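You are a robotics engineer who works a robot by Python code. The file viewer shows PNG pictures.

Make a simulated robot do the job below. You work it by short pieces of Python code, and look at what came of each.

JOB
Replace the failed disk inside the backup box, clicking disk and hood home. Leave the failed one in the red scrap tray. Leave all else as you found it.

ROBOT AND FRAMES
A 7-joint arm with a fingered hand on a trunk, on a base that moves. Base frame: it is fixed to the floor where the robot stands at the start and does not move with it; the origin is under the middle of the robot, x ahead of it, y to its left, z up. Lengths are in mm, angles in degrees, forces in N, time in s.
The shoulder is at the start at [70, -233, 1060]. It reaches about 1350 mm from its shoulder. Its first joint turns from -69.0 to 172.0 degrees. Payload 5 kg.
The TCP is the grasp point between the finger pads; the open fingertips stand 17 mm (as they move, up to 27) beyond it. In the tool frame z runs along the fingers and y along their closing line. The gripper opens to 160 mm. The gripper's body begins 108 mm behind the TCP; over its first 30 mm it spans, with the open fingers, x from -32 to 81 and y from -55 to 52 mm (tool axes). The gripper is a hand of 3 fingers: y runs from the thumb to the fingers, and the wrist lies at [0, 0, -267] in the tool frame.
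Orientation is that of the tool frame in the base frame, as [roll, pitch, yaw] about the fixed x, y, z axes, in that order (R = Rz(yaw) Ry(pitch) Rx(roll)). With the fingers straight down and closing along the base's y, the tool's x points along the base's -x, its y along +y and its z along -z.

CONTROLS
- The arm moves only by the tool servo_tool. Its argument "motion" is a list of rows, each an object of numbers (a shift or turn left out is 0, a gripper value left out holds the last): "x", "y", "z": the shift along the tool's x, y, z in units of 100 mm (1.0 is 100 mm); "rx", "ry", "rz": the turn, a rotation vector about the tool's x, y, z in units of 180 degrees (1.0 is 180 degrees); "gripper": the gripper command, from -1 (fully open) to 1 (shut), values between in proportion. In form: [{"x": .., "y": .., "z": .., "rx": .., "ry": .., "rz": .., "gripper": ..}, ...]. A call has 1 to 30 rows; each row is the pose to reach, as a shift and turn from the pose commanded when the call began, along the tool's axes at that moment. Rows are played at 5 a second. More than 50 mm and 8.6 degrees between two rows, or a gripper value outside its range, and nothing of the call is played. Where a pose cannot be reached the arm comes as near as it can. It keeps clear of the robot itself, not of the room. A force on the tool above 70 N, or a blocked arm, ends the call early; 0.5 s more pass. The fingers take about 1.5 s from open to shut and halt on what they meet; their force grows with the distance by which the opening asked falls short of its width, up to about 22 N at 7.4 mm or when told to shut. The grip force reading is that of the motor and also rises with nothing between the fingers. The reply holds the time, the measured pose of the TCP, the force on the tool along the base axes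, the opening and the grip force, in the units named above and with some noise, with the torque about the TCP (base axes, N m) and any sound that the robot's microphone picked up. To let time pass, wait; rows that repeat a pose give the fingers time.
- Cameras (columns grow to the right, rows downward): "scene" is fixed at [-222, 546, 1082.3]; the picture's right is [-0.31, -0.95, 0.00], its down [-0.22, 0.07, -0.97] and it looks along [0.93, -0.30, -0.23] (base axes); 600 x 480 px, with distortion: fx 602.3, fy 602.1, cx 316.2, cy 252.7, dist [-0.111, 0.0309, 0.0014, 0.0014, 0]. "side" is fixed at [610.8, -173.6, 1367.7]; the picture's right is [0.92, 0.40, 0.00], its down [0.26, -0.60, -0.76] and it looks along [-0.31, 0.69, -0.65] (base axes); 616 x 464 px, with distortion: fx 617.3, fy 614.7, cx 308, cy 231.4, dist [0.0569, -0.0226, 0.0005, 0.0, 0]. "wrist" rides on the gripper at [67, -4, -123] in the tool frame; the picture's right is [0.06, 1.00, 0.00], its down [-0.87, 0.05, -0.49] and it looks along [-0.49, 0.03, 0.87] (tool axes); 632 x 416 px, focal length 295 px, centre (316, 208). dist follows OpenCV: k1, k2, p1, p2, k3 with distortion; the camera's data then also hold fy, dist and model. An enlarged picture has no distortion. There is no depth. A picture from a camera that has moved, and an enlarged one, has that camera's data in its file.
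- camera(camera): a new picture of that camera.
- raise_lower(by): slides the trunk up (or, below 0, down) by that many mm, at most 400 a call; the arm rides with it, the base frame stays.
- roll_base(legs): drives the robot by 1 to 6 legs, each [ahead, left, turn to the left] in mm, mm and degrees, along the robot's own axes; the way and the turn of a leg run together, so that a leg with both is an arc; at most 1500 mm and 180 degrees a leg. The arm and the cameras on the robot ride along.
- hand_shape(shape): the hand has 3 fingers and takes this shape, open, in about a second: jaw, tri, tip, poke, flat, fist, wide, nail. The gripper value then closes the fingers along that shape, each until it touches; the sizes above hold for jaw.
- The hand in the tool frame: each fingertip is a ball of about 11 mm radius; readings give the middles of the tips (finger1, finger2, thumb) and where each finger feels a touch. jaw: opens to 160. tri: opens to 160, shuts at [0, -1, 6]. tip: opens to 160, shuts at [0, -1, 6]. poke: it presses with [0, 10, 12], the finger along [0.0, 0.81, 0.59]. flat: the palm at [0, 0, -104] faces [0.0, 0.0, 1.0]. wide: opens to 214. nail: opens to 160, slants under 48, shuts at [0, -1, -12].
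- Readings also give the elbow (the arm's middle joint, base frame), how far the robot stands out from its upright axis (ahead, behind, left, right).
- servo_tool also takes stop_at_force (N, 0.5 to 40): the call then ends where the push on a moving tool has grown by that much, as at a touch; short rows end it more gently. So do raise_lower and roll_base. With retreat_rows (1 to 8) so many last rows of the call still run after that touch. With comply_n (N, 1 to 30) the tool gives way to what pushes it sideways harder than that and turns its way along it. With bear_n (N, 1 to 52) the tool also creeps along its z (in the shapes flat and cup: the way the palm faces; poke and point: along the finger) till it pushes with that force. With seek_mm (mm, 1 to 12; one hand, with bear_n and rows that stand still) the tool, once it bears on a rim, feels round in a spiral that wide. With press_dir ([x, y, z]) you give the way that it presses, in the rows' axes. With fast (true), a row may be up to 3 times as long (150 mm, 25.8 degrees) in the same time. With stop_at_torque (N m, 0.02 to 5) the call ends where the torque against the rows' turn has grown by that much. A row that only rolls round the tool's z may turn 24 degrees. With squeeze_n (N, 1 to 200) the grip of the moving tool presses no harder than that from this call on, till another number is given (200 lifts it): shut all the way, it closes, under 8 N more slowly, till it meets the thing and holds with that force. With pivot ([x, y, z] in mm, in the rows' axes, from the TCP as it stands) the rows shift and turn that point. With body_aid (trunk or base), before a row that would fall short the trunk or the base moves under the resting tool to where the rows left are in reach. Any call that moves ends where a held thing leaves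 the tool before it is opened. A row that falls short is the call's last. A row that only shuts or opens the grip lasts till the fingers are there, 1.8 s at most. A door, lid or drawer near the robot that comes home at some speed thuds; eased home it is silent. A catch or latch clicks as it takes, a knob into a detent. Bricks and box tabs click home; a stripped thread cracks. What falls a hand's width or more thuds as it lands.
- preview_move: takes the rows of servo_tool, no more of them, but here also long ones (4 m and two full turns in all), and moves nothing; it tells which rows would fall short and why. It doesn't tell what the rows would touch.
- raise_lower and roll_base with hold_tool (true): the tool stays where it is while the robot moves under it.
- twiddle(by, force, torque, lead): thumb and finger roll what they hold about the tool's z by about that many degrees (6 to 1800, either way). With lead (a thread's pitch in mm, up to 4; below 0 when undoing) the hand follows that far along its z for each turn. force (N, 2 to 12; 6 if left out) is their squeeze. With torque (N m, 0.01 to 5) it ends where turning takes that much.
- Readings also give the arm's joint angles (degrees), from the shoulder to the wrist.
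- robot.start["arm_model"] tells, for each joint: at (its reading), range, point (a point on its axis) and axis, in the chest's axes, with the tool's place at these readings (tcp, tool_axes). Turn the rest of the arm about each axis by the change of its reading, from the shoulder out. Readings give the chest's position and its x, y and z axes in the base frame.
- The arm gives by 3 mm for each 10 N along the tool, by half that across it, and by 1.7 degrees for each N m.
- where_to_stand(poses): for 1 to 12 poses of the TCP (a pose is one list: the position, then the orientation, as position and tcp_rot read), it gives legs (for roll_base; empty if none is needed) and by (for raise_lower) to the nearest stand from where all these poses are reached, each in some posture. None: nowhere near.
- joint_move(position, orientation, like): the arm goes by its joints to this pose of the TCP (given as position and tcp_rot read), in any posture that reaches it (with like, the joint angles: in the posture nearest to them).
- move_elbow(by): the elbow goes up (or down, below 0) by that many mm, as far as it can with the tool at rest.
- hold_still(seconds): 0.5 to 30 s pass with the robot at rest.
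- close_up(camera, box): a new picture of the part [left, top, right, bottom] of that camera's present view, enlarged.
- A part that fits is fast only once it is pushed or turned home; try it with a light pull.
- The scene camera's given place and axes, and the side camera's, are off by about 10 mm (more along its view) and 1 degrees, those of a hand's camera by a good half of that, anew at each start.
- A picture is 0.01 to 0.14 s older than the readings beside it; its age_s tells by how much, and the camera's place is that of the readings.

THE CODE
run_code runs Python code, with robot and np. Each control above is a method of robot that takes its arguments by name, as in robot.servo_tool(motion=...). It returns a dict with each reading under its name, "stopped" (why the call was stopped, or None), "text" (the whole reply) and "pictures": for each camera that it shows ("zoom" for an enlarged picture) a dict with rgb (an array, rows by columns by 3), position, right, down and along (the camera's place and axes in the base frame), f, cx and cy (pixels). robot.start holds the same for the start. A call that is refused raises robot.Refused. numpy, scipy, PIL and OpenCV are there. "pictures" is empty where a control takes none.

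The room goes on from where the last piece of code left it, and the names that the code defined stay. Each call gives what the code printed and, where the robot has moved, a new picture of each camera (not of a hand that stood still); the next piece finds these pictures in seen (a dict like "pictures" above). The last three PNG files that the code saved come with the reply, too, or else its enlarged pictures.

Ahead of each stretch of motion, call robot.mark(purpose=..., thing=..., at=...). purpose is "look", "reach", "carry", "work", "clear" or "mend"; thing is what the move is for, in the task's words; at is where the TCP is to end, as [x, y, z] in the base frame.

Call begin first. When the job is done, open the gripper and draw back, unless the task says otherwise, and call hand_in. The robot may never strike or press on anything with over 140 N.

Request:
begin()

```text
The code runs in /workdir/runs/start0.
t: 0.0
position: [362.6, 315.7, 991.8]
tcp_rot: [-180.0, -0.2, -180.0]
contact_force: [-0.6, 0.0, 0.4]
ft_torque: [0.02, 0.03, -0.04]
gripper_width: 160.1
grasp_force: 0.0
shape: jaw
fingertips: [[14.3, 90.3, 7.5], [-15.4, 90.2, 7.5], [-0.1, -92.4, 5.6]]
joint angles: [127.4, -10.2, -80.9, 110.3, -76.7, 34.5, 127.6]
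elbow: [497.7, -96.5, 1396.4]
trunk travel left (down, up): [-450.0, 490.0]
robot x, y, heading: [-1.4, -0.2, 0.2]
stands out: [606.0, 280.0, 417.0, 314.0]
chest position: [4.1, -0.3, 1060.2]
chest axes: [[1.0, 0.0, -0.0034], [0.0, 1.0, 0.0002], [0.0034, -0.0002, 1.0]]
at 0 s; pictures: scene, wrist, side
```

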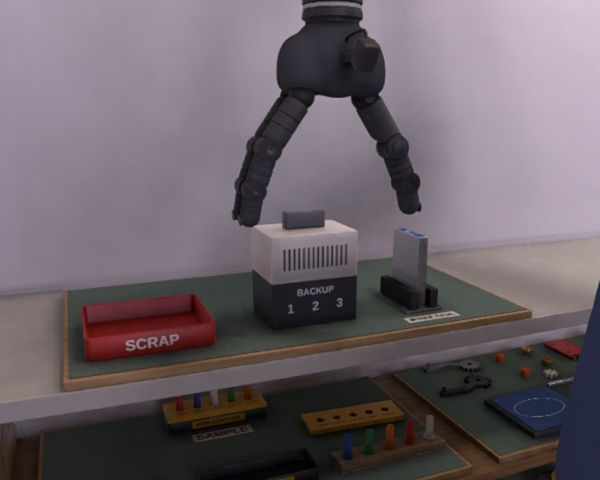

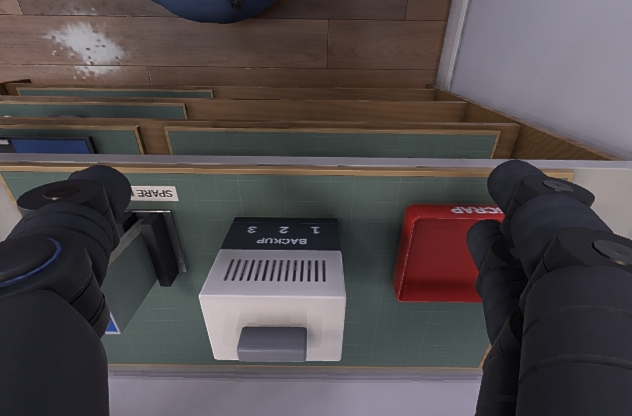

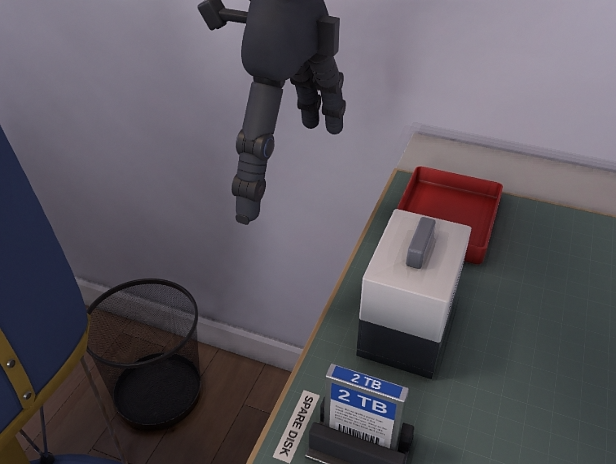

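```python
import json
print(robot.start.keys())
for k,v in robot.start.items():
    if k!='pictures': print(k, v)
for k,p in robot.start['pictures'].items():
    print(k,{a:b for a,b in p.items() if a!='rgb'})
r=robot.close_up(camera='scene', box=[230,180,480,350])
print({a:b for a,b in r['pictures']['zoom'].items() if a!='rgb'})
r=robot.close_up(camera='side', box=[320,180,520,400])
r=robot.close_up(camera='side', box=[270,344,430,464])
```

```text
dict_keys(['stopped', 'text', 't', 'position', 'tcp_rot', 'contact_force', 'ft_torque', 'gripper_width', 'grasp_force', 'shape', 'fingertips', 'joint angles', 'elbow', 'trunk travel left (down, up)', 'robot x, y, heading', 'stands out', 'chest position', 'chest axes', 'pictures', 'arm_model'])
stopped None
text t: 0.0
position: [362.6, 315.7, 991.8]
tcp_rot: [-180.0, -0.2, -180.0]
contact_force: [-0.6, 0.0, 0.4]
ft_torque: [0.02, 0.03, -0.04]
gripper_width: 160.1
grasp_force: 0.0
shape: jaw
fingertips: [[14.3, 90.3, 7.5], [-15.4, 90.2, 7.5], [-0.1, -92.4, 5.6]]
joint angles: [127.4, -10.2, -80.9, 110.3, -76.7, 34.5, 127.6]
elbow: [497.7, -96.5, 1396.4]
trunk travel left (down, up): [-450.0, 490.0]
robot x, y, heading: [-1.4, -0.2, 0.2]
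stands out: [606.0, 280.0, 417.0, 314.0]
chest position: [4.1, -0.3, 1060.2]
chest axes: [[1.0, 0.0, -0.0034], [0.0, 1.0, 0.0002], [0.0034, -0.0002, 1.0]]
t 0.0
position [362.6, 315.7, 991.8]
tcp_rot [-180.0, -0.2, -180.0]
contact_force [-0.6, 0.0, 0.4]
ft_torque [0.02, 0.03, -0.04]
gripper_width 160.1
grasp_force 0.0
shape jaw
fingertips [[14.3, 90.3, 7.5], [-15.4, 90.2, 7.5], [-0.1, -92.4, 5.6]]
joint angles [127.4, -10.2, -80.9, 110.3, -76.7, 34.5, 127.6]
elbow [497.7, -96.5, 1396.4]
trunk travel left (down, up) [-450.0, 490.0]
robot x, y, heading [-1.4, -0.2, 0.2]
stands out [606.0, 280.0, 417.0, 314.0]
chest position [4.1, -0.3, 1060.2]
chest axes [[1.0, 0.0, -0.0034], [0.0, 1.0, 0.0002], [0.0034, -0.0002, 1.0]]
arm_model {'at': [127.44, -10.19, -80.94, 110.31, -76.75, 34.47, 127.6], 'range': [[-66.0, 170.0], [-23.0, 147.0], [-147.0, 147.0], [2.0, 144.0], [-84.0, 84.0], [-115.0, 115.0], [-172.0, 172.0]], 'point': [[66.4, -145.0, 0.8], [66.4, -233.0, 0.8], [197.7, -203.1, 102.1], [495.3, -96.9, 339.0], [311.7, 282.7, 279.1], [354.4, 315.2, 201.6], [354.8, 315.2, 146.6]], 'axis': [[0.0, -1.0, 0.0002], [0.6107, -0.0002, -0.7919], [0.7794, 0.177, 0.601], [-0.581, -0.1548, 0.799], [0.6496, 0.5034, 0.5698], [-0.6105, 0.792, -0.0037], [0.0059, -0.0001, -1.0]], 'slides': [False, False, False, False, False, False, False], 'tcp': [356.0, 315.2, -65.1], 'tool_axes': [[-1.0, -0.0005, -0.0059], [-0.0005, 1.0, -0.0001], [0.0059, -0.0001, -1.0]]}
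scene {'position': array([-222. ,  546. , 1082.3]), 'right': array([-0.3064, -0.9519,  0.    ]), 'down': array([-0.2176,  0.07  , -0.9735]), 'along': array([ 0.9267, -0.2982, -0.2286]), 'f': 602.3, 'cx': 316.2, 'cy': 252.7, 'fy': 602.1, 'dist': array([-0.111 ,  0.0309,  0.0014,  0.0014,  0.    ]), 'model': 'radial', 'age_s': 0.028}
wrist {'position': array([ 297.4,  311.4, 1112.7]), 'right': array([-6.28e-02,  9.98e-01,  6.00e-04]), 'down': array([0.87  , 0.0544, 0.4901]), 'along': array([ 0.4891,  0.0313, -0.8717]), 'f': 295.0, 'cx': 316.0, 'cy': 208.0, 'age_s': 0.042}
side {'position': array([ 610.8, -173.6, 1367.7]), 'right': array([0.915 , 0.4036, 0.    ]), 'down': array([ 0.2635, -0.5975, -0.7573]), 'along': array([-0.3056,  0.6929, -0.653 ]), 'f': 617.3, 'cx': 308.0, 'cy': 231.4, 'fy': 614.7, 'dist': array([ 0.0569, -0.0226,  0.0005,  0.    ,  0.    ]), 'model': 'radial', 'age_s': 0.048}
{'position': array([-222. ,  546. , 1082.3]), 'right': array([-0.3064, -0.9519,  0.    ]), 'down': array([-0.2176,  0.07  , -0.9735]), 'along': array([ 0.9267, -0.2982, -0.2286]), 'f': 1434.4, 'cx': 206.2, 'cy': 209.7, 'age_s': 0.028}
at 0 s; pictures: 002_zoom.png, 003_zoom.png, 004_zoom.png
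```

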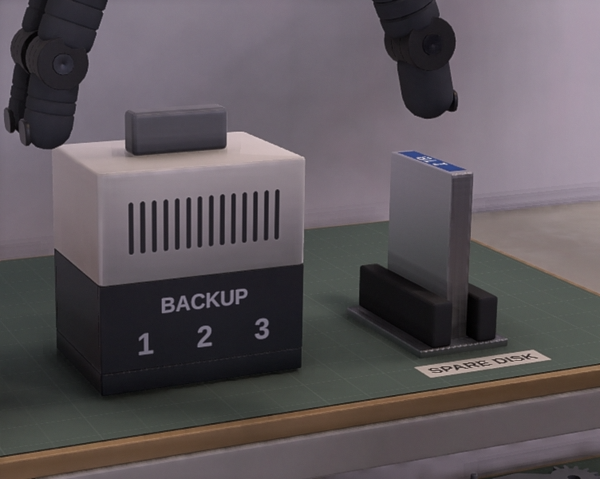

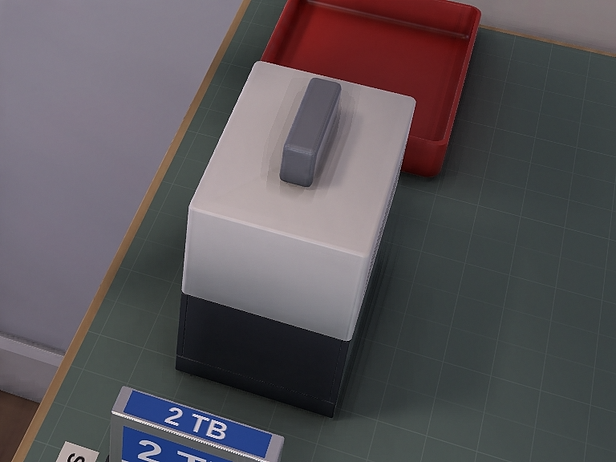

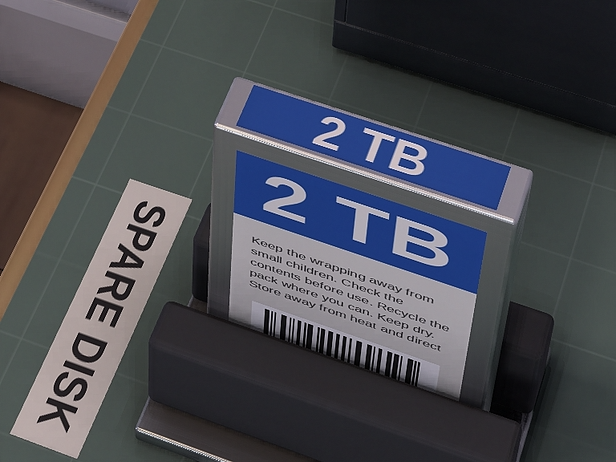

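```python
import cv2
from PIL import Image
from scipy.spatial.transform import Rotation as Rot
def ray(p,u,v):
    K=np.array([[p['f'],0,p['cx']],[0,p.get('fy',p['f']),p['cy']],[0,0,1.]])
    d=p.get('dist',None)
    if d is not None:
        x,y=cv2.undistortPoints(np.array([[[u,v]]],float),K,np.array(d,float))[0,0]
    else:
        x=(u-p['cx'])/p['f']; y=(v-p['cy'])/p.get('fy',p['f'])
    w=x*np.array(p['right'])+y*np.array(p['down'])+np.array(p['along'])
    return np.array(p['position'],float), w/np.linalg.norm(w)
def proj(p,X):
    X=np.array(X,float)-p['position']
    c=np.array([X@p['right'],X@p['down'],X@p['along']])
    K=np.array([[p['f'],0,p['cx']],[0,p.get('fy',p['f']),p['cy']],[0,0,1.]])
    d=p.get('dist',np.zeros(5))
    return cv2.projectPoints(c[None],np.zeros(3),np.zeros(3),K,np.array(d,float))[0][0,0]
def tri(*obs):
    A=np.zeros((3,3));b=np.zeros(3);rs=[]
    for p,u,v in obs:
        o,d=ray(p,u,v);M=np.eye(3)-np.outer(d,d);A+=M;b+=M@o;rs.append((o,M))
    X=np.linalg.solve(A,b)
    return X.round(1),[round(float(np.linalg.norm(M@(X-o))),1) for o,M in rs]
def onz(p,u,v,z):
    o,d=ray(p,u,v);return (o+d*(z-o[2])/d[2]).round(1)
def crop(p,box,s,name,grid=10,gamma=1.0):
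    im=p['rgb'][box[1]:box[3],box[0]:box[2]]
    im=(255*(im/255.)**gamma).astype(np.uint8)
    im=cv2.resize(im,None,fx=s,fy=s,interpolation=cv2.INTER_CUBIC)
    im=np.ascontiguousarray(im)
    if grid:
        for x in range((box[0]//grid+1)*grid,box[2],grid):
            X=int((x-box[0]+.5)*s);cv2.line(im,(X,0),(X,8),(255,255,0),1)
            if x%(2*grid)==0: cv2.putText(im,str(x),(X-12,20),0,.38,(255,255,0),1)
        for y in range((box[1]//grid+1)*grid,box[3],grid):
            Y=int((y-box[1]+.5)*s);cv2.line(im,(0,Y),(8,Y),(255,255,0),1)
            if y%(2*grid)==0: cv2.putText(im,str(y),(10,Y+4),0,.38,(255,255,0),1)
    Image.fromarray(im).save(name)
P0=robot.start['pictures']
Z={}
Z['w0']=robot.close_up(camera='wrist', box=[180,200,380,380])['pictures']['zoom']
Z['s0']=robot.close_up(camera='scene', box=[240,195,370,335])['pictures']['zoom']
Z['d0']=robot.close_up(camera='side', box=[340,200,490,385])['pictures']['zoom']
for k in Z: print(k,Z[k]['rgb'].shape,Z[k]['f'],Z[k]['cx'],Z[k]['cy'])
```

```text
w0 (416, 632, 3) 681.9 399.2 18.5
s0 (479, 600, 3) 2050.9 338.3 197.2
d0 (462, 616, 3) 1539.7 42.3 78.6
at 0 s; pictures: 005_zoom.png, 006_zoom.png, 007_zoom.png
```

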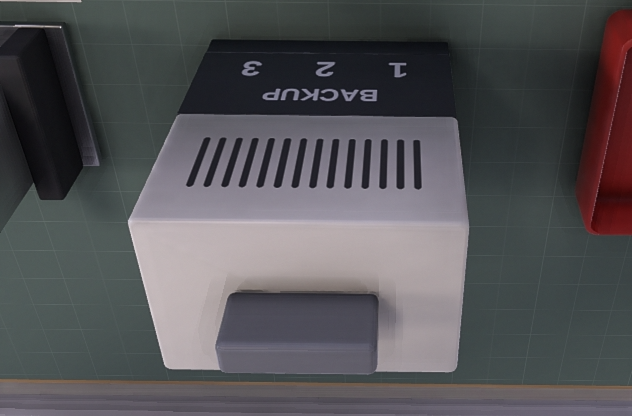

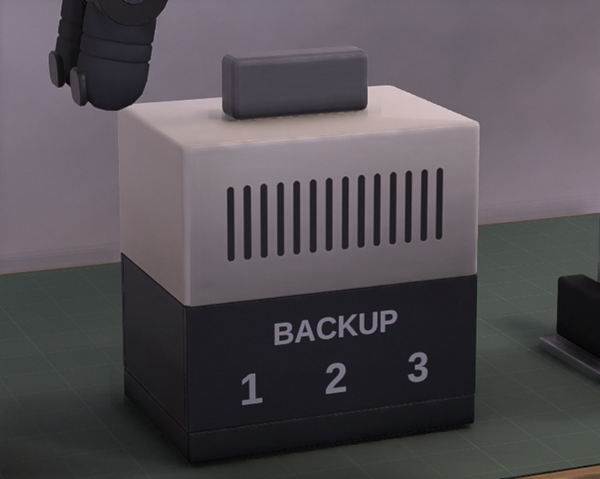

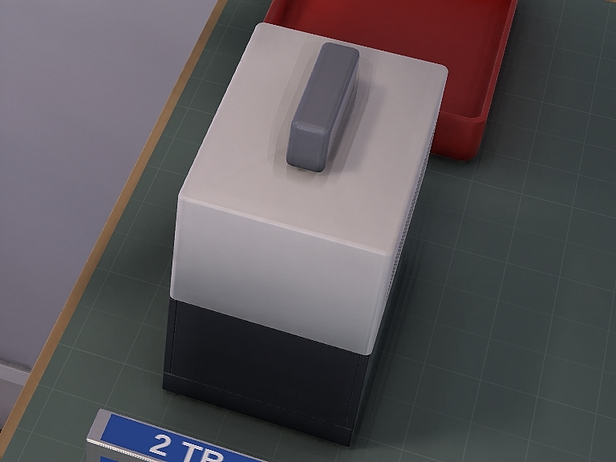

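```python
w,s,d=Z['w0'],Z['s0'],Z['d0']
pts={'tFL':[(w,469,222),(s,186,150),(d,258,22)],
'tFR':[(w,129,220),(s,480,120),(d,178,195)],
'tBL':[(w,458,372),(s,117,104),(d,449,67)],
'tBR':[(w,163,370),(s,390,84),(d,395,254)],
'bFL':[(w,449,42),(s,189,463)],
'bFR':[(w,211,40),(s,474,424),(d,163,389)],
'sFL':[(w,458,117),(s,189,306)],
'sFR':[(w,177,114),(s,477,274),(d,170,297)],
'hFL':[(w,378,344),(s,235,55),(d,324,42)],
'hFR':[(w,217,343),(s,367,49),(d,289,124)],
'hbFL':[(w,378,294),(s,236,120)],
'hbFR':[(w,229,293),(s,368,110),(d,286,165)],
}
for k,o in pts.items(): 
    print(k,tri(*o), [tri(o[i],o[j])[0] for i in range(len(o)) for j in range(i)] if len(o)>2 else '')
Z['s1']=robot.close_up(camera='scene', box=[365,215,475,330])['pictures']['zoom']
Z['d1']=robot.close_up(camera='side', box=[290,354,430,464])['pictures']['zoom']
Z['w1']=robot.close_up(camera='wrist', box=[70,180,220,350])['pictures']['zoom']
```

```text
tFL (array([484.6, 363. , 929.9]), [13.7, 13.1, 4.9]) [array([504.1, 361.6, 919.3]), array([480.9, 350.7, 938. ]), array([479.5, 374.9, 927.8])]
tFR (array([487.3, 243.2, 934.9]), [16.4, 17.2, 1.5]) [array([494.3, 240.7, 931.6]), array([484.9, 231.5, 941.2]), array([485.8, 256.3, 929.3])]
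tBL (array([571.2, 368.6, 930.9]), [14.4, 14.6, 4.9]) [array([605.1, 367.4, 917.9]), array([566.1, 355. , 938.3]), array([567.1, 380.7, 928. ])]
tBR (array([574.2, 247.4, 934. ]), [18.1, 18.8, 2.1]) [array([596.4, 240.6, 925.5]), array([570.2, 234.1, 941.3]), array([573.6, 261.8, 928.1])]
bFL (array([491.8, 362.5, 801.4]), [13.5, 13.5]) 
bFR (array([487.7, 243.1, 811.9]), [16.9, 17.5, 1.6]) [array([492.9, 241.3, 808.3]), array([484.4, 231.7, 821. ]), array([487.8, 254.8, 807.1])]
sFL (array([495.8, 362. , 861.9]), [12.3, 12.3]) 
sFR (array([487.5, 243.1, 873.8]), [16.7, 17.3, 1.5]) [array([493.5, 241. , 870.1]), array([484.4, 231.7, 881.5]), array([486.8, 255.5, 868.6])]
hFL (array([521.1, 332.2, 956.2]), [14.4, 15.2, 3.9]) [array([546.2, 329.4, 946.4]), array([517.3, 320.1, 961.7]), array([517.3, 344.8, 953.4])]
hFR (array([521.6, 276.8, 957.3]), [16.1, 17.4, 2.8]) [array([542.6, 271.5, 949.3]), array([518.5, 264.3, 963.2]), array([519.1, 290.7, 952.5])]
hbFL (array([548.3, 328.7, 920.6]), [12.7, 12.7]) 
hbFR (array([522.8, 276.4, 934.4]), [16.4, 17.1, 2.9]) [array([544.9, 270.4, 924.4]), array([519.4, 263.9, 941.9]), array([520. , 290.4, 929. ])]
at 0 s; pictures: 008_zoom.png, 009_zoom.png, 010_zoom.png
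```

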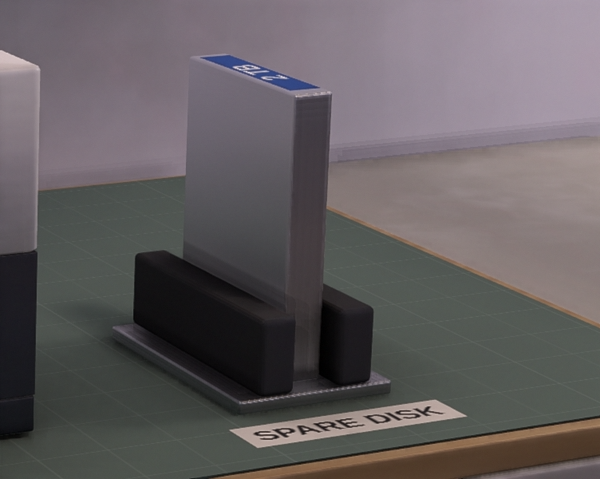

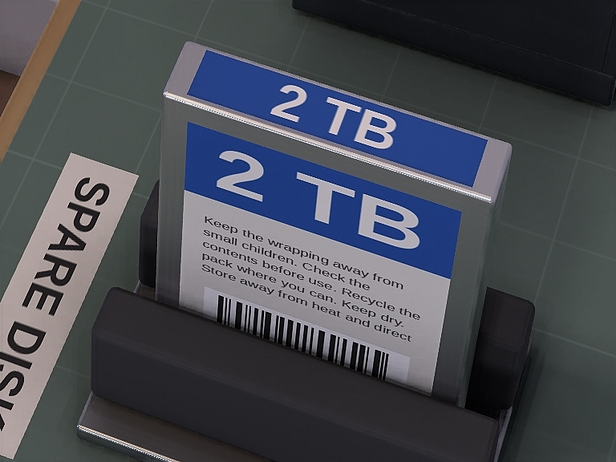

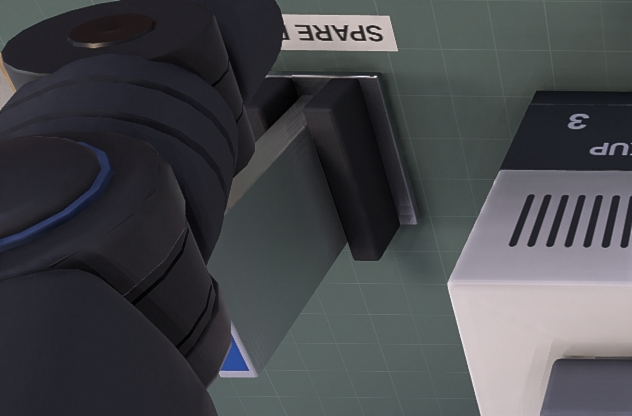

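```python
Z['s2']=robot.close_up(camera='scene', box=[215,150,435,260])['pictures']['zoom']
Z['d2']=robot.close_up(camera='side', box=[210,80,370,240])['pictures']['zoom']
def pose(r):
    return np.array(r['position'],float), Rot.from_euler('xyz',r['tcp_rot'],degrees=True).as_matrix()
p,R=pose(robot.start)
tips=[p+R@np.array(t) for t in robot.start['fingertips']]
print(tips)
for k in ['s2','d2']:
    im=(255*(Z[k]['rgb']/255.)**0.6).astype(np.uint8).copy()
    for t in tips:
        uv=proj(Z[k],t); rr=11*Z[k]['f']/((t-Z[k]['position'])@Z[k]['along'])
        print(k,uv,rr)
        cv2.circle(im,tuple(uv.round().astype(int)),int(rr),(255,255,0),1)
    Image.fromarray(cv2.resize(im,None,fx=2,fy=2,interpolation=cv2.INTER_CUBIC)).save(k+'.png')
k='wrist'
im=(255*(P0[k]['rgb']/255.)**0.6).astype(np.uint8).copy()
for t in tips:
    uv=proj(P0[k],t); rr=11*P0[k]['f']/((t-P0[k]['position'])@P0[k]['along'])
    print(k,uv,rr)
    cv2.circle(im,tuple(uv.round().astype(int)),int(rr),(255,255,0),1)
Image.fromarray(cv2.resize(im,None,fx=2,fy=2,interpolation=cv2.INTER_CUBIC)).save(k+'.png')
```

```text
[array([348.27390723, 406.        , 984.34996201]), array([377.97372629, 405.9       , 984.24628966]), array([362.68045174, 223.3       , 986.19968505])]
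s2 [161.90458208 263.56299466] 30.26701060514417
s2 [143.30225706 251.5331367 ] 28.921204672685786
s2 [592.3066463  230.60366441] 27.175800062222702
d2 [344.31459256 132.65814744] 26.753291083159528
d2 [410.94666857 148.44902295] 27.089162205599536
d2 [161.21419637 396.683935  ] 32.64850377670131
wrist [508.41910482 179.50243086] 23.2240015325447
wrist [486.44431148 231.48075676] 21.025069817171072
wrist [121.1562532  186.85167674] 23.271413816509263
at 0 s; pictures: s2.png, d2.png, wrist.png
```

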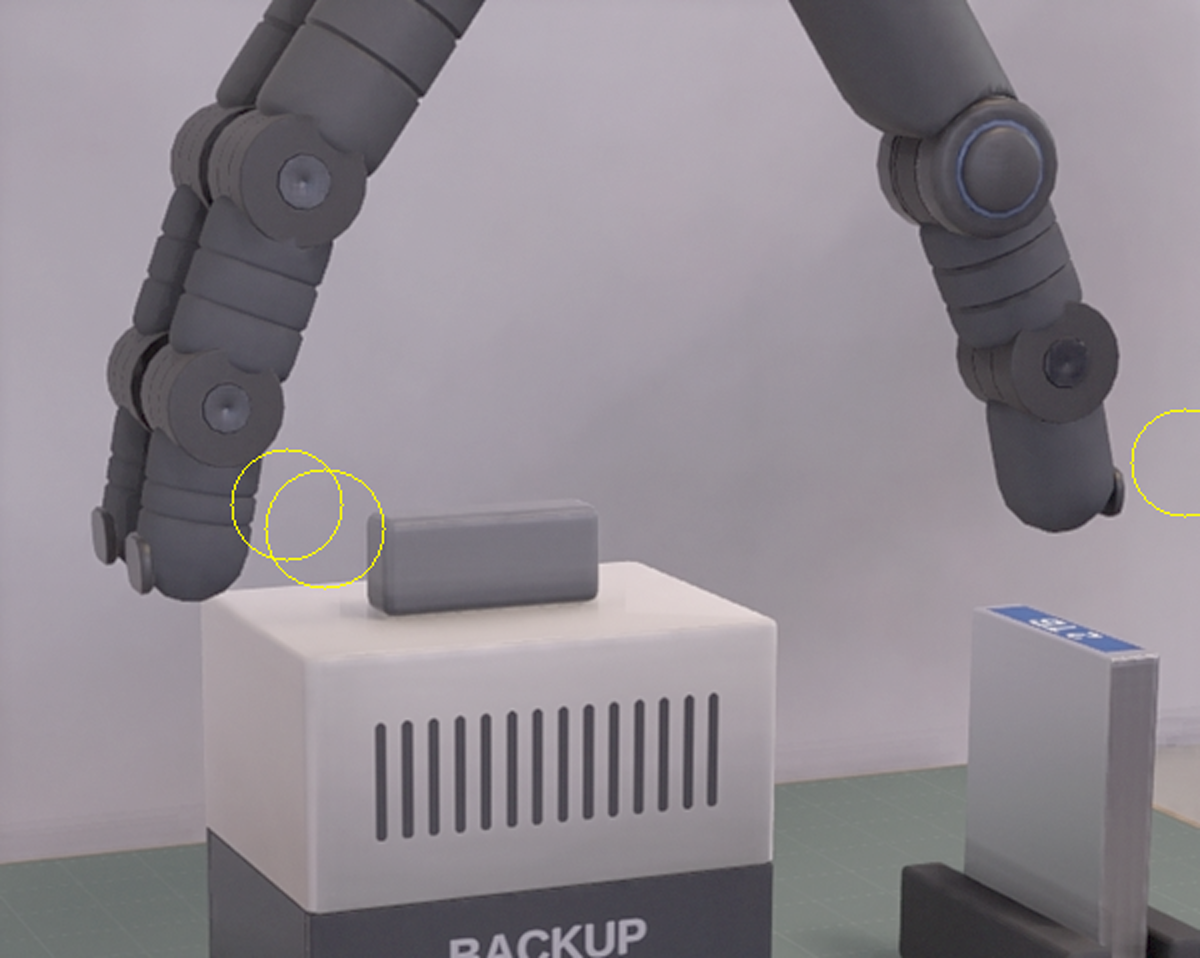

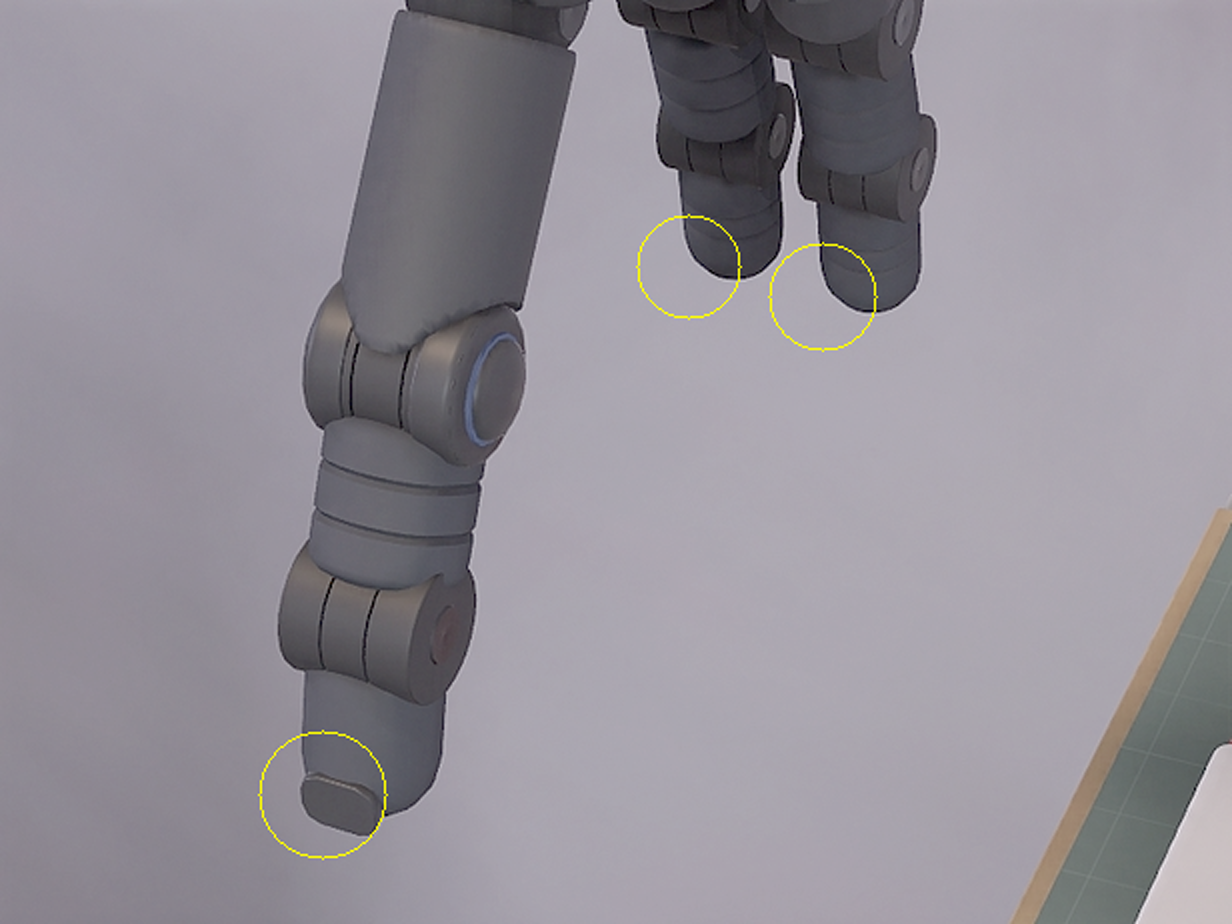

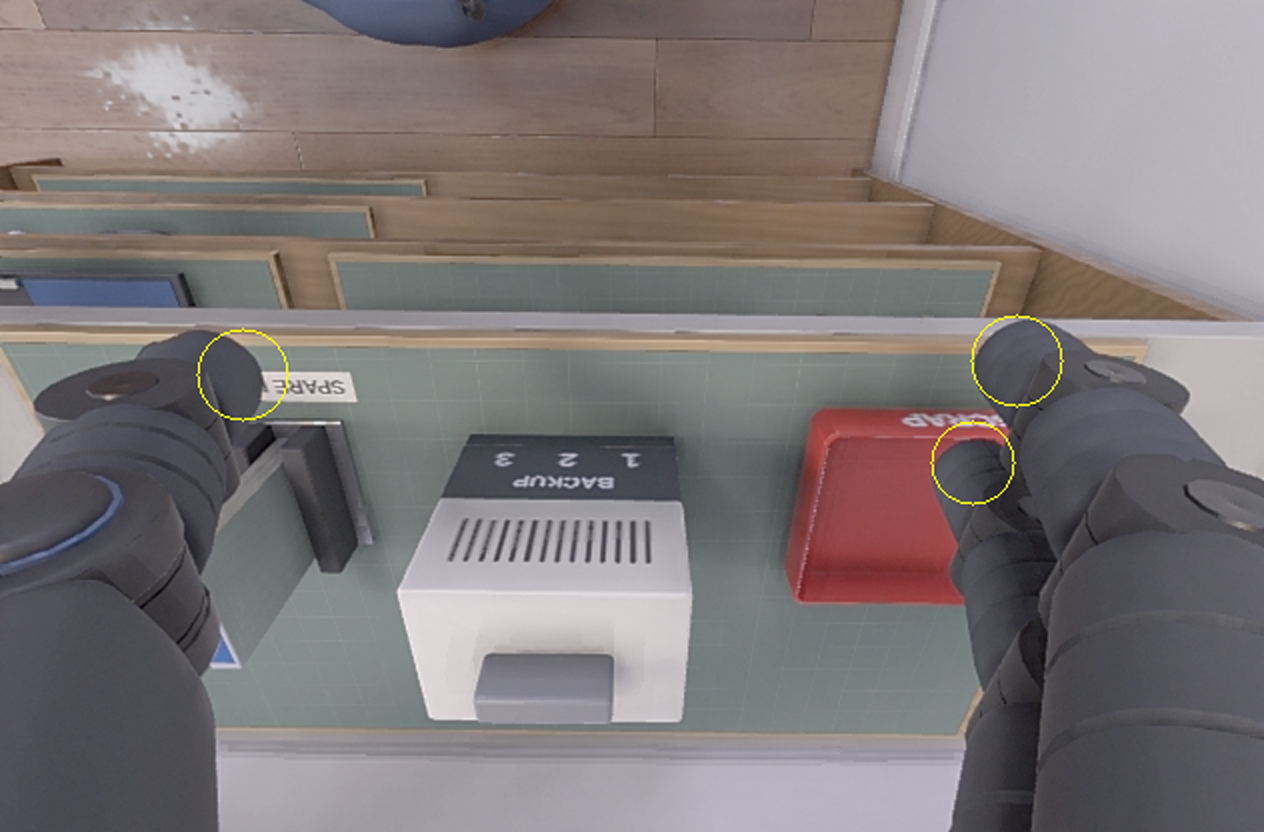

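```python
from scipy.optimize import least_squares
def camkind(p):
    if np.allclose(p['position'],P0['scene']['position'],atol=1): return 'scene'
    if np.allclose(p['position'],P0['side']['position'],atol=1): return 'side'
    return 'wrist'
CORR={k:np.zeros(6) for k in ['scene','side','wrist']}
def cor(p,c=None):
    if c is None: c=CORR[camkind(p)]
    M=np.array([p['right'],p['down'],p['along']],float).T
    q=dict(p); q['position']=np.array(p['position'],float)+M@c[:3]
    M2=M@Rot.from_rotvec(np.radians(c[3:])).as_matrix()
    q['right'],q['down'],q['along']=M2.T
    return q
def Rz(a): return Rot.from_euler('z',a,degrees=True).as_matrix()
names=dict(bx=530,by=300,byaw=0,W=120,D=88,z0=810,zs=870,zt=932,hL=56,hT=16,zh=957,
           sx=520,sy=150,syaw=0,dD=70,dT=15,dz=915)
def box(m,x,y,z): return np.array([m['bx'],m['by'],0])+Rz(m['byaw'])@np.array([x,y,z])
def spare(m,x,y,z): return np.array([m['sx'],m['sy'],0])+Rz(m['syaw'])@np.array([x,y,z])
OBS=[]  # (pic,u,v,fn,sigma_px)
def add(fn,*obs,sig=0.7):
    for p,u,v in obs:
        base={'scene':602.3,'side':617.3,'wrist':295}[camkind(p)]
        OBS.append((p,u,v,fn,sig*p['f']/base))
def B(sx,sy,zk): return lambda m: box(m,sx*m['D']/2,sy*m['W']/2,m[zk])
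def H(sx,sy,zk): return lambda m: box(m,sx*m['hT']/2,sy*m['hL']/2,m[zk])
def S(sx,sy): return lambda m: spare(m,sx*m['dD']/2,sy*m['dT']/2,m['dz'])
add(B(-1,1,'zt'),*pts['tFL']);add(B(-1,-1,'zt'),*pts['tFR']);add(B(1,1,'zt'),*pts['tBL']);add(B(1,-1,'zt'),*pts['tBR'])
add(B(-1,1,'z0'),*pts['bFL']);add(B(-1,-1,'z0'),*pts['bFR']);add(B(1,-1,'z0'),(d,352,447));add(B(1,1,'z0'),(s,125,397))
add(B(-1,1,'zs'),*pts['sFL']);add(B(-1,-1,'zs'),*pts['sFR']);add(B(1,-1,'zs'),(d,371,355));add(B(1,1,'zs'),(s,121,253))
add(H(-1,1,'zh'),*pts['hFL'],sig=1);add(H(-1,-1,'zh'),*pts['hFR'],sig=1)
add(H(1,1,'zh'),(d,360,48),(s,222,52),(w,377,374),sig=1);add(H(1,-1,'zh'),(d,328,131),(w,217,373),sig=1)
add(H(-1,1,'zt'),*pts['hbFL'],sig=1);add(H(-1,-1,'zt'),*pts['hbFR'],sig=1);add(H(1,-1,'zt'),(d,324,173),sig=1)
s1,d1,w1=Z['s1'],Z['d1'],Z['w1']
add(S(-1,1),(s1,296,95),(d1,186,41));add(S(-1,-1),(s1,332,92),(d1,163,95))
add(S(1,1),(s1,190,57),(d1,513,145),(w1,257,377));add(S(1,-1),(s1,226,54),(d1,494,202))
T0=[t.copy() for t in tips]
add(lambda m:T0[0],(Z['s2'],97.5,273.5),(Z['d2'],366,114),sig=0.8)
add(lambda m:T0[1],(Z['d2'],435,130.5),sig=0.8)
add(lambda m:T0[2],(Z['s2'],527.5,237.5),(Z['d2'],186.5,374),sig=0.8)
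add(lambda m:T0[0],(P0['wrist'],512,184),sig=2);add(lambda m:T0[1],(P0['wrist'],490,241),sig=2);add(lambda m:T0[2],(P0['wrist'],104,190.5),sig=2)
def fit(verbose=True):
    global M_
    keys=list(names)
    def unpack(x):
        return dict(zip(keys,x[18:])),{'scene':x[:6],'side':x[6:12],'wrist':x[12:18]}
    def res(x):
        m,c=unpack(x);r=[]
        for p,u,v,fn,sg in OBS:
            r+=list((proj(cor(p,c[camkind(p)]),fn(m))-[u,v])/sg)
        for k,f in (('scene',1),('side',1),('wrist',.55)):
            r+=list(c[k]/(f*np.array([8,8,14,.9,.9,.9])))
        return np.array(r)
    x0=np.r_[CORR['scene'],CORR['side'],CORR['wrist'],[names[k] for k in keys]]
    o=least_squares(res,x0,loss='soft_l1')
    m,c=unpack(o.x);CORR.update({k:v.copy() for k,v in c.items()});names.update(m)
    sd=np.sqrt(np.diag(np.linalg.pinv(o.jac.T@o.jac)))
    if verbose:
        for k in c: print(k,c[k].round(2))
        print({k:(round(float(m[k]),1),round(float(e),1)) for k,e in zip(keys,sd[18:])})
        r=res(o.x)[:-18].reshape(-1,2);print('rms',np.sqrt((r**2).mean()))
        for i,q in enumerate(r):
            if np.abs(q).max()>2: print(i,camkind(OBS[i][0]),OBS[i][1:3],q.round(1))
fit()
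```

```text
scene [ 4.9  -8.6  -0.79 -0.53  1.77  0.28]
side [-4.67  6.92 -0.52 -0.03 -0.34 -0.3 ]
wrist [ 2.7  -2.55  7.25 -0.05  0.02 -0.15]
{'bx': (520.9, 1.2), 'by': (293.2, 0.8), 'byaw': (3.0, 0.3), 'W': (118.6, 0.7), 'D': (84.9, 0.7), 'z0': (811.5, 1.5), 'zs': (872.9, 1.1), 'zt': (933.0, 0.9), 'hL': (55.1, 0.7), 'hT': (15.0, 0.8), 'zh': (956.3, 0.9), 'sx': (523.6, 1.6), 'sy': (131.6, 1.2), 'syaw': (2.8, 0.6), 'dD': (70.2, 0.8), 'dT': (14.5, 0.6), 'dz': (915.2, 1.2)}
rms 0.6396658186011246
9 wrist (163, 370) [2.  0.4]
at 0 s; pictures: none, as the robot has not moved
```

```python
cs,cd,cw=cor(P0['scene']),cor(P0['side']),cor(P0['wrist'])
z0=811.5
print('mat', onz(cs,65,381,z0),onz(cs,65,290,z0),onz(cs,532,311,z0),onz(cs,418,255,z0),onz(cd,397,170,z0),onz(cd,615,212,z0),onz(cw,483,367,z0),onz(cw,110,364,z0))
print('wall', onz(cd,417,128,800),onz(cd,615,165,800),onz(cs,10,293,800),onz(cs,580,238,800))
Z['t0']=robot.close_up(camera='scene', box=[65,265,235,385])['pictures']['zoom']
Z['t1']=robot.close_up(camera='side', box=[380,155,530,270])['pictures']['zoom']
def Rdown(yaw):  # yaw: turn about base z from the start orientation
    return Rz(yaw)@np.diag([-1.,1,-1])
STATE={'r':robot.start,'cmd':pose(robot.start)}
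def g_of(w): return float(np.clip(1-2*w/160.,-1,1))
def rows_for(wps,base=None):
    p0,R0=base if base is not None else STATE['cmd']
    rows=[]
    for p,R,g in wps:
        t=R0.T@(np.array(p,float)-p0)/100; rv=Rot.from_matrix(R0.T@R).as_rotvec()/np.pi
        r=dict(x=float(t[0]),y=float(t[1]),z=float(t[2]),rx=float(rv[0]),ry=float(rv[1]),rz=float(rv[2]))
        if g is not None: r['gripper']=float(g)
        rows.append(r)
    return rows
print(robot.preview_move(motion=rows_for([([440,305,1020],Rdown(45),None),([521,293,1010],Rdown(93),None),([521,293,955],Rdown(93),None),([521,293,1040],Rdown(93),None),([660,293,1040],Rdown(93),None),([660,293,890],Rdown(93),None),([521,293,1040],Rdown(93),None),([521,480,1040],Rdown(93),None),([521,480,850],Rdown(93),None),([521,131,1000],Rdown(93),None),([521,131,900],Rdown(93),None)]))['text'])
```

```text
mat [403.6 598.8 811.5] [750.2 615.  811.5] [426.4 -15.5 811.5] [771.6 -22.8 811.5] [411.6 591.5 811.5] [721.1 617.3 811.5] [744.3 617.6 811.5] [776.5   9.2 811.5]
wall [399.7 741.9 800. ] [714.9 759.2 800. ] [801.7 705.3 800. ] [ 834.4 -486.8  800. ]
would fall short: row 8, 9 (row 8: the arm would meet the robot's body; short by 69.0 mm and 0.0 degrees; another posture of the arm reaches the last pose; with body_aid the robot looks for a place from which the rows are in reach)
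fingertips at the last pose, as now bent (base frame): [[431.0, 111.0, 894.0], [430.0, 141.0, 894.0], [612.0, 135.0, 896.0]]
at 0 s; pictures: scene, wrist, side, 013_zoom.png, 014_zoom.png
```

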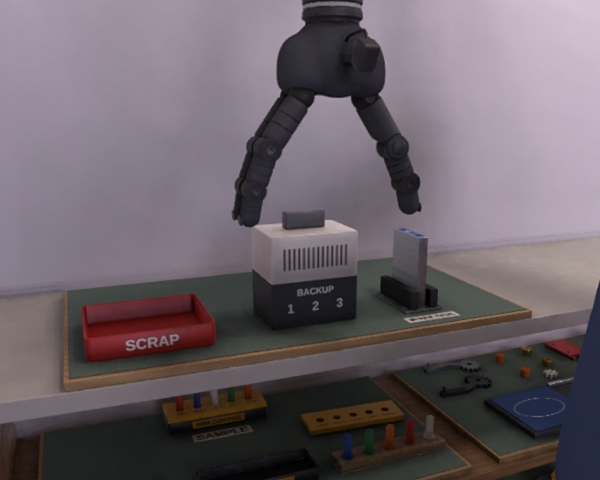

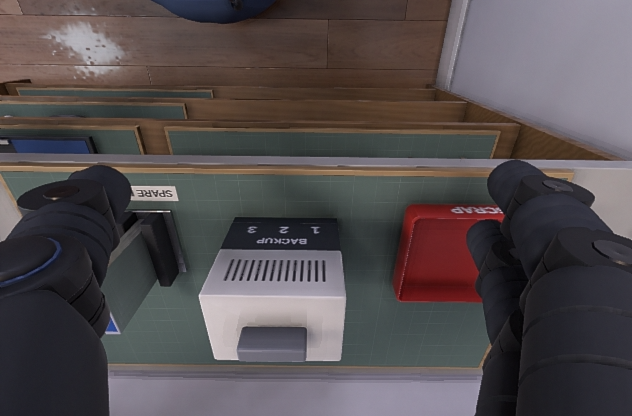

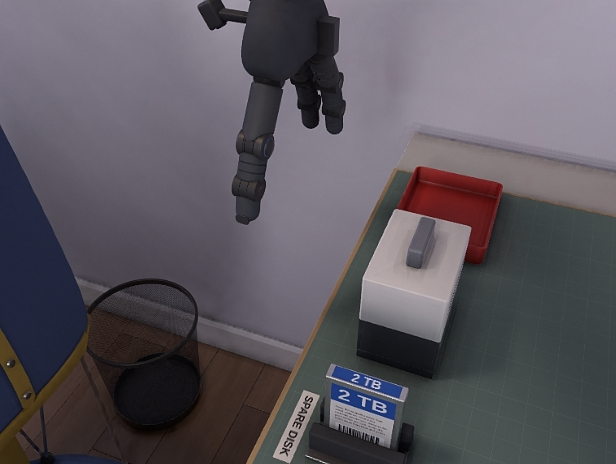

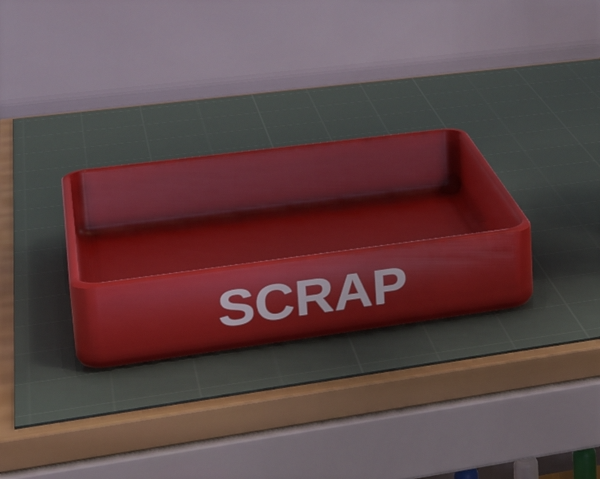

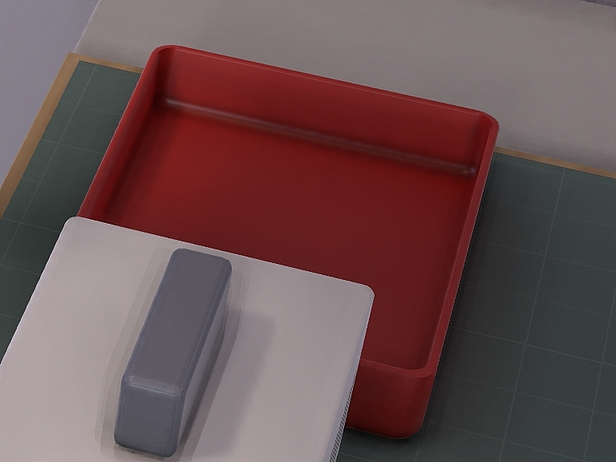

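```python
t0,t1=cor(Z['t0']),cor(Z['t1'])
print('tray FL',tri((t0,70,286),(t1,157,44)),'BL',tri((t0,62,174),(t1,502,117)),'BR',tri((t0,462,128),(t1,433,380)),'FR',onz(t0,534,226,842), 'botBR', onz(t1,415,441,811.5))
def pv(wps): 
    t=robot.preview_move(motion=rows_for(wps))['text']; print(t.split('\n')[0])
base=[([440,305,1020],Rdown(45),None),([521,293,1010],Rdown(93),None),([521,293,1040],Rdown(93),None)]
for yaw in (93,60,30,3,120):
  for x in (521,):
    print(yaw,x,end=': ');pv(base+[([x,400,1020],Rdown(yaw),None),([x,450,1000],Rdown(yaw),None),([x,500,980],Rdown(yaw),None),([x,500,910],Rdown(yaw),None),([x,500,850],Rdown(yaw),None)])
def eul(R): return Rot.from_matrix(R).as_euler('xyz',degrees=True).tolist()
print(robot.where_to_stand(poses=[[521,293,950]+eul(Rdown(93)),[521,500,900]+eul(Rdown(93)),[521,131,910]+eul(Rdown(93))])['text'])
```

```text
tray FL (array([445. , 576.6, 839.6]), [1.5, 1.5]) BL (array([569.8, 583. , 838.5]), [0.5, 0.5]) BR (array([576.9, 432.8, 839.1]), [0.2, 0.2]) FR [447.7 427.4 842. ] botBR [576.  433.6 811.5]
93 521: would fall short: row 5, 6, 7, 8 (row 5: the arm would meet the robot's body; short by 35.0 mm and 0.0 degrees; no clear posture reaches the last pose from here; it does with the base 71.0 mm ahead and 71.0 to the left; it does with the tool turned by [10.0, 11.0, 0.0] degrees about the base axes; with body_aid the robot looks for a place from which the rows are in reach)
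60 521: would fall short: row 5, 6, 7, 8 (row 5: the arm would meet the robot's body; short by 17.0 mm and 0.0 degrees; no clear posture reaches the last pose from here; it does with the base 71.0 mm ahead and 71.0 to the left; it does with the tool turned by [7.0, 13.0, 0.0] degrees about the base axes; with body_aid the robot looks for a place from which the rows are in reach)
30 521: would fall short: row 5, 6, 7, 8 (row 5: the arm would meet the robot's body; short by 17.0 mm and 0.0 degrees; no clear posture reaches the last pose from here; it does with the base 71.0 mm ahead and 71.0 to the left; it does with the tool turned by [13.0, 8.0, 0.0] degrees about the base axes; with body_aid the robot looks for a place from which the rows are in reach)
3 521: would fall short: row 5, 6, 7, 8 (row 5: the arm would meet the robot's body; short by 24.0 mm and 0.0 degrees; no clear posture reaches the last pose from here; it does with the base 71.0 mm ahead and 71.0 to the left; it does with the tool turned by [10.0, 11.0, 0.0] degrees about the base axes; with body_aid the robot looks for a place from which the rows are in reach)
120 521: would fall short: row 5, 6, 7, 8 (row 5: the arm would meet the robot's body; short by 44.0 mm and 0.0 degrees; no clear posture reaches the last pose from here; it does with the base 71.0 mm ahead and 71.0 to the left; it does with the tool turned by [13.0, 8.0, 0.0] degrees about the base axes; with body_aid the robot looks for a place from which the rows are in reach)
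legs: [[0.0, 75.0, 0.0]]
by: 0.0
at 0 s; pictures: scene, wrist, side
```

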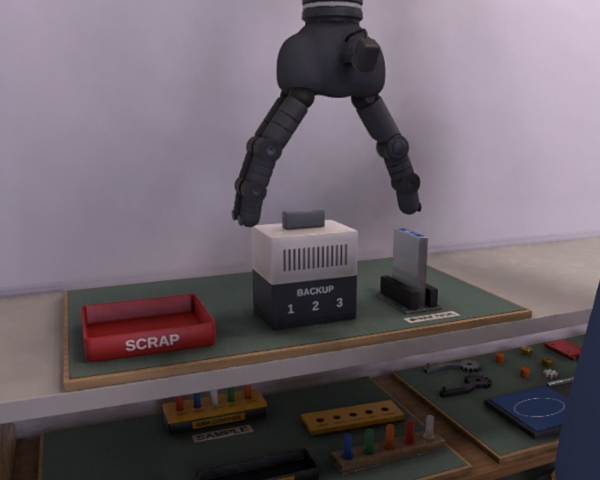

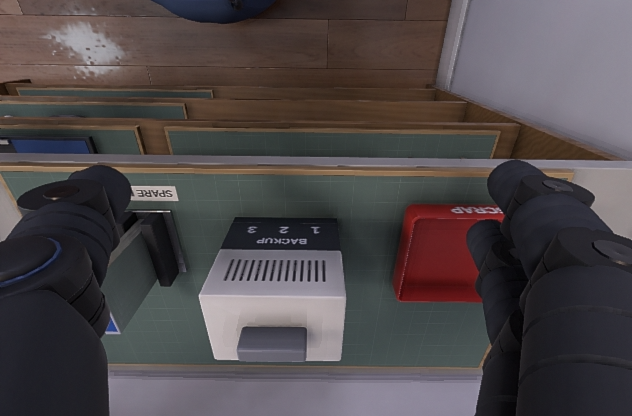

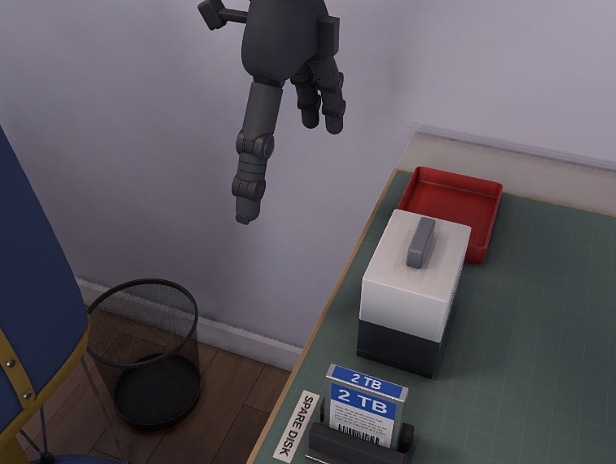

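```python
from scipy.spatial.transform import Slerp
from scipy.interpolate import PchipInterpolator
STATE['g']=-1.0
def plan(wps,step=30,rstep=7,n=None,ease=True,start=None):
    p0,R0=start if start is not None else STATE['cmd']
    P=[np.array(p0,float)]+[np.array(w[0],float) for w in wps]
    Rs=[R0]+[w[1] for w in wps]
    G=[STATE['g']]
    for w in wps: G.append(G[-1] if w[2] is None else w[2])
    L=[0]
    for i in range(1,len(P)):
        a=np.degrees(Rot.from_matrix(Rs[i-1].T@Rs[i]).magnitude())
        L.append(L[-1]+max(np.linalg.norm(P[i]-P[i-1])/step,a/rstep,1e-3))
    L=np.array(L)
    fp=PchipInterpolator(L,np.array(P)) if len(P)>2 else (lambda s:P[0]+(P[1]-P[0])*s/L[-1])
    sl=Slerp(L,Rot.from_matrix(np.array(Rs)))
    if n is None: n=int(np.ceil(L[-1]))+(2 if ease else 0)
    if ease and n>=5:
        v=np.ones(n);v[0]=v[-1]=.35;v[1]=v[-2]=.75
    else: v=np.ones(n)
    ss=np.minimum(np.cumsum(v)/v.sum()*L[-1],L[-1])
    return [(np.array(fp(s)),sl(s).as_matrix(),float(np.interp(s,L,G))) for s in ss]
def show(r):
    print('\n'.join(l for l in r['text'].split('\n') if not l.startswith(('chest','stands','trunk','robot x','elbow'))))
def play(path,quiet=False,**kw):
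    r=robot.servo_tool(motion=rows_for(path),**kw)
    STATE['r']=r
    if path[-1][2] is not None: STATE['g']=path[-1][2]
    if r['stopped'] or any(k in kw for k in ('bear_n','comply_n')): STATE['cmd']=pose(r)
    else: STATE['cmd']=(np.array(path[-1][0],float),path[-1][1])
    if not quiet: show(r)
    return r
def overlay(p,segs,name,s=2,gamma=.8,box_=None):
    q=cor(p); im=(255*(p['rgb']/255.)**gamma).astype(np.uint8)
    im=np.ascontiguousarray(cv2.resize(im,None,fx=s,fy=s,interpolation=cv2.INTER_CUBIC))
    for a,b in segs:
        A=(proj(q,a)+.5)*s;Bq=(proj(q,b)+.5)*s
        cv2.line(im,tuple(A.round().astype(int).tolist()),tuple(Bq.round().astype(int).tolist()),(0,255,0),1)
    Image.fromarray(im).save(name)
def rect(fn,hx,hy,z,cx=0,cy=0):
    c=[fn(names,cx+a*hx,cy+b*hy,z) for a,b in ((-1,-1),(1,-1),(1,1),(-1,1))]
    return [(c[i],c[(i+1)%4]) for i in range(4)]
robot.mark(purpose='reach',thing='hood of the backup box',at=[521,293,951])
path=plan([([445,304,1004],Rdown(50),g_of(100)),([521,293,992],Rdown(93),g_of(45))])
print(len(path))
r=play(path)
m=names
segs=rect(box,m['D']/2,m['W']/2,m['zt'])+rect(box,m['hT']/2,m['hL']/2,m['zh'])
overlay(r['pictures']['wrist'],segs,'o.png')
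W1=r['pictures']['wrist']; r1=r
```

```text
16
t: 4.3
position: [522.1, 292.6, 994.0]
tcp_rot: [-179.9, 0.3, -87.1]
contact_force: [0.1, -0.7, 0.9]
ft_torque: [-0.01, 0.01, 0.0]
gripper_width: 44.3
grasp_force: 0.1
shape: jaw
fingertips: [[15.1, 33.1, 6.8], [-15.4, 32.8, 7.1], [-0.1, -35.0, 4.9]]
joint angles: [139.3, -6.2, -104.8, 102.1, -56.6, 43.0, 22.2]
joints allow a turn about the tool's z of: [150.0, -180.0]
Traceback (most recent call last):
  File "code8", line 50, in <module>
    overlay(r['pictures']['wrist'],segs,'o.png')
            ~~~~~~~~~~~~~^^^^^^^^^
KeyError: 'wrist'
at 4 s; pictures: scene, wrist, side
```

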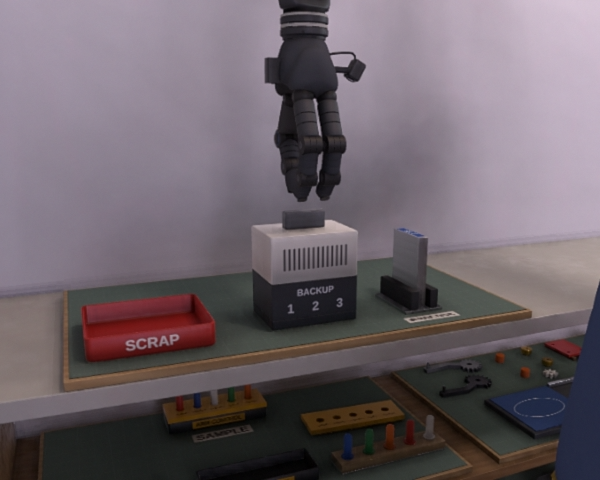

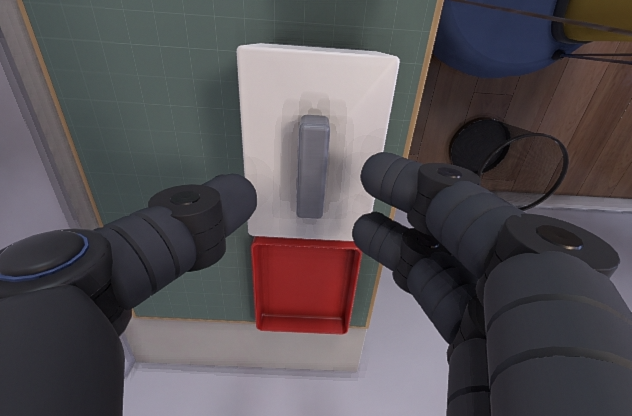

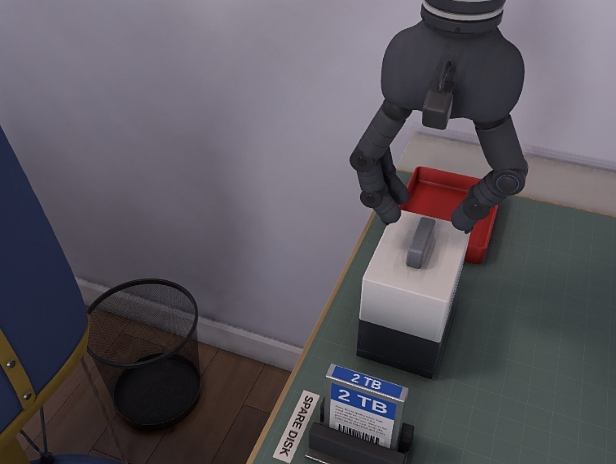

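```python
r1=r
W1=seen['wrist']
overlay(W1,segs,'o.png')
Z['w2']=robot.close_up(camera='wrist', box=[220,30,420,250])['pictures']['zoom']
overlay(Z['w2'],segs,'o2.png')
print(W1['position'],Z['w2']['position'])
```

```text
[ 528.9  226.9 1114.7] [ 528.9  226.9 1114.7]
at 4 s; pictures: o.png, o2.png
```

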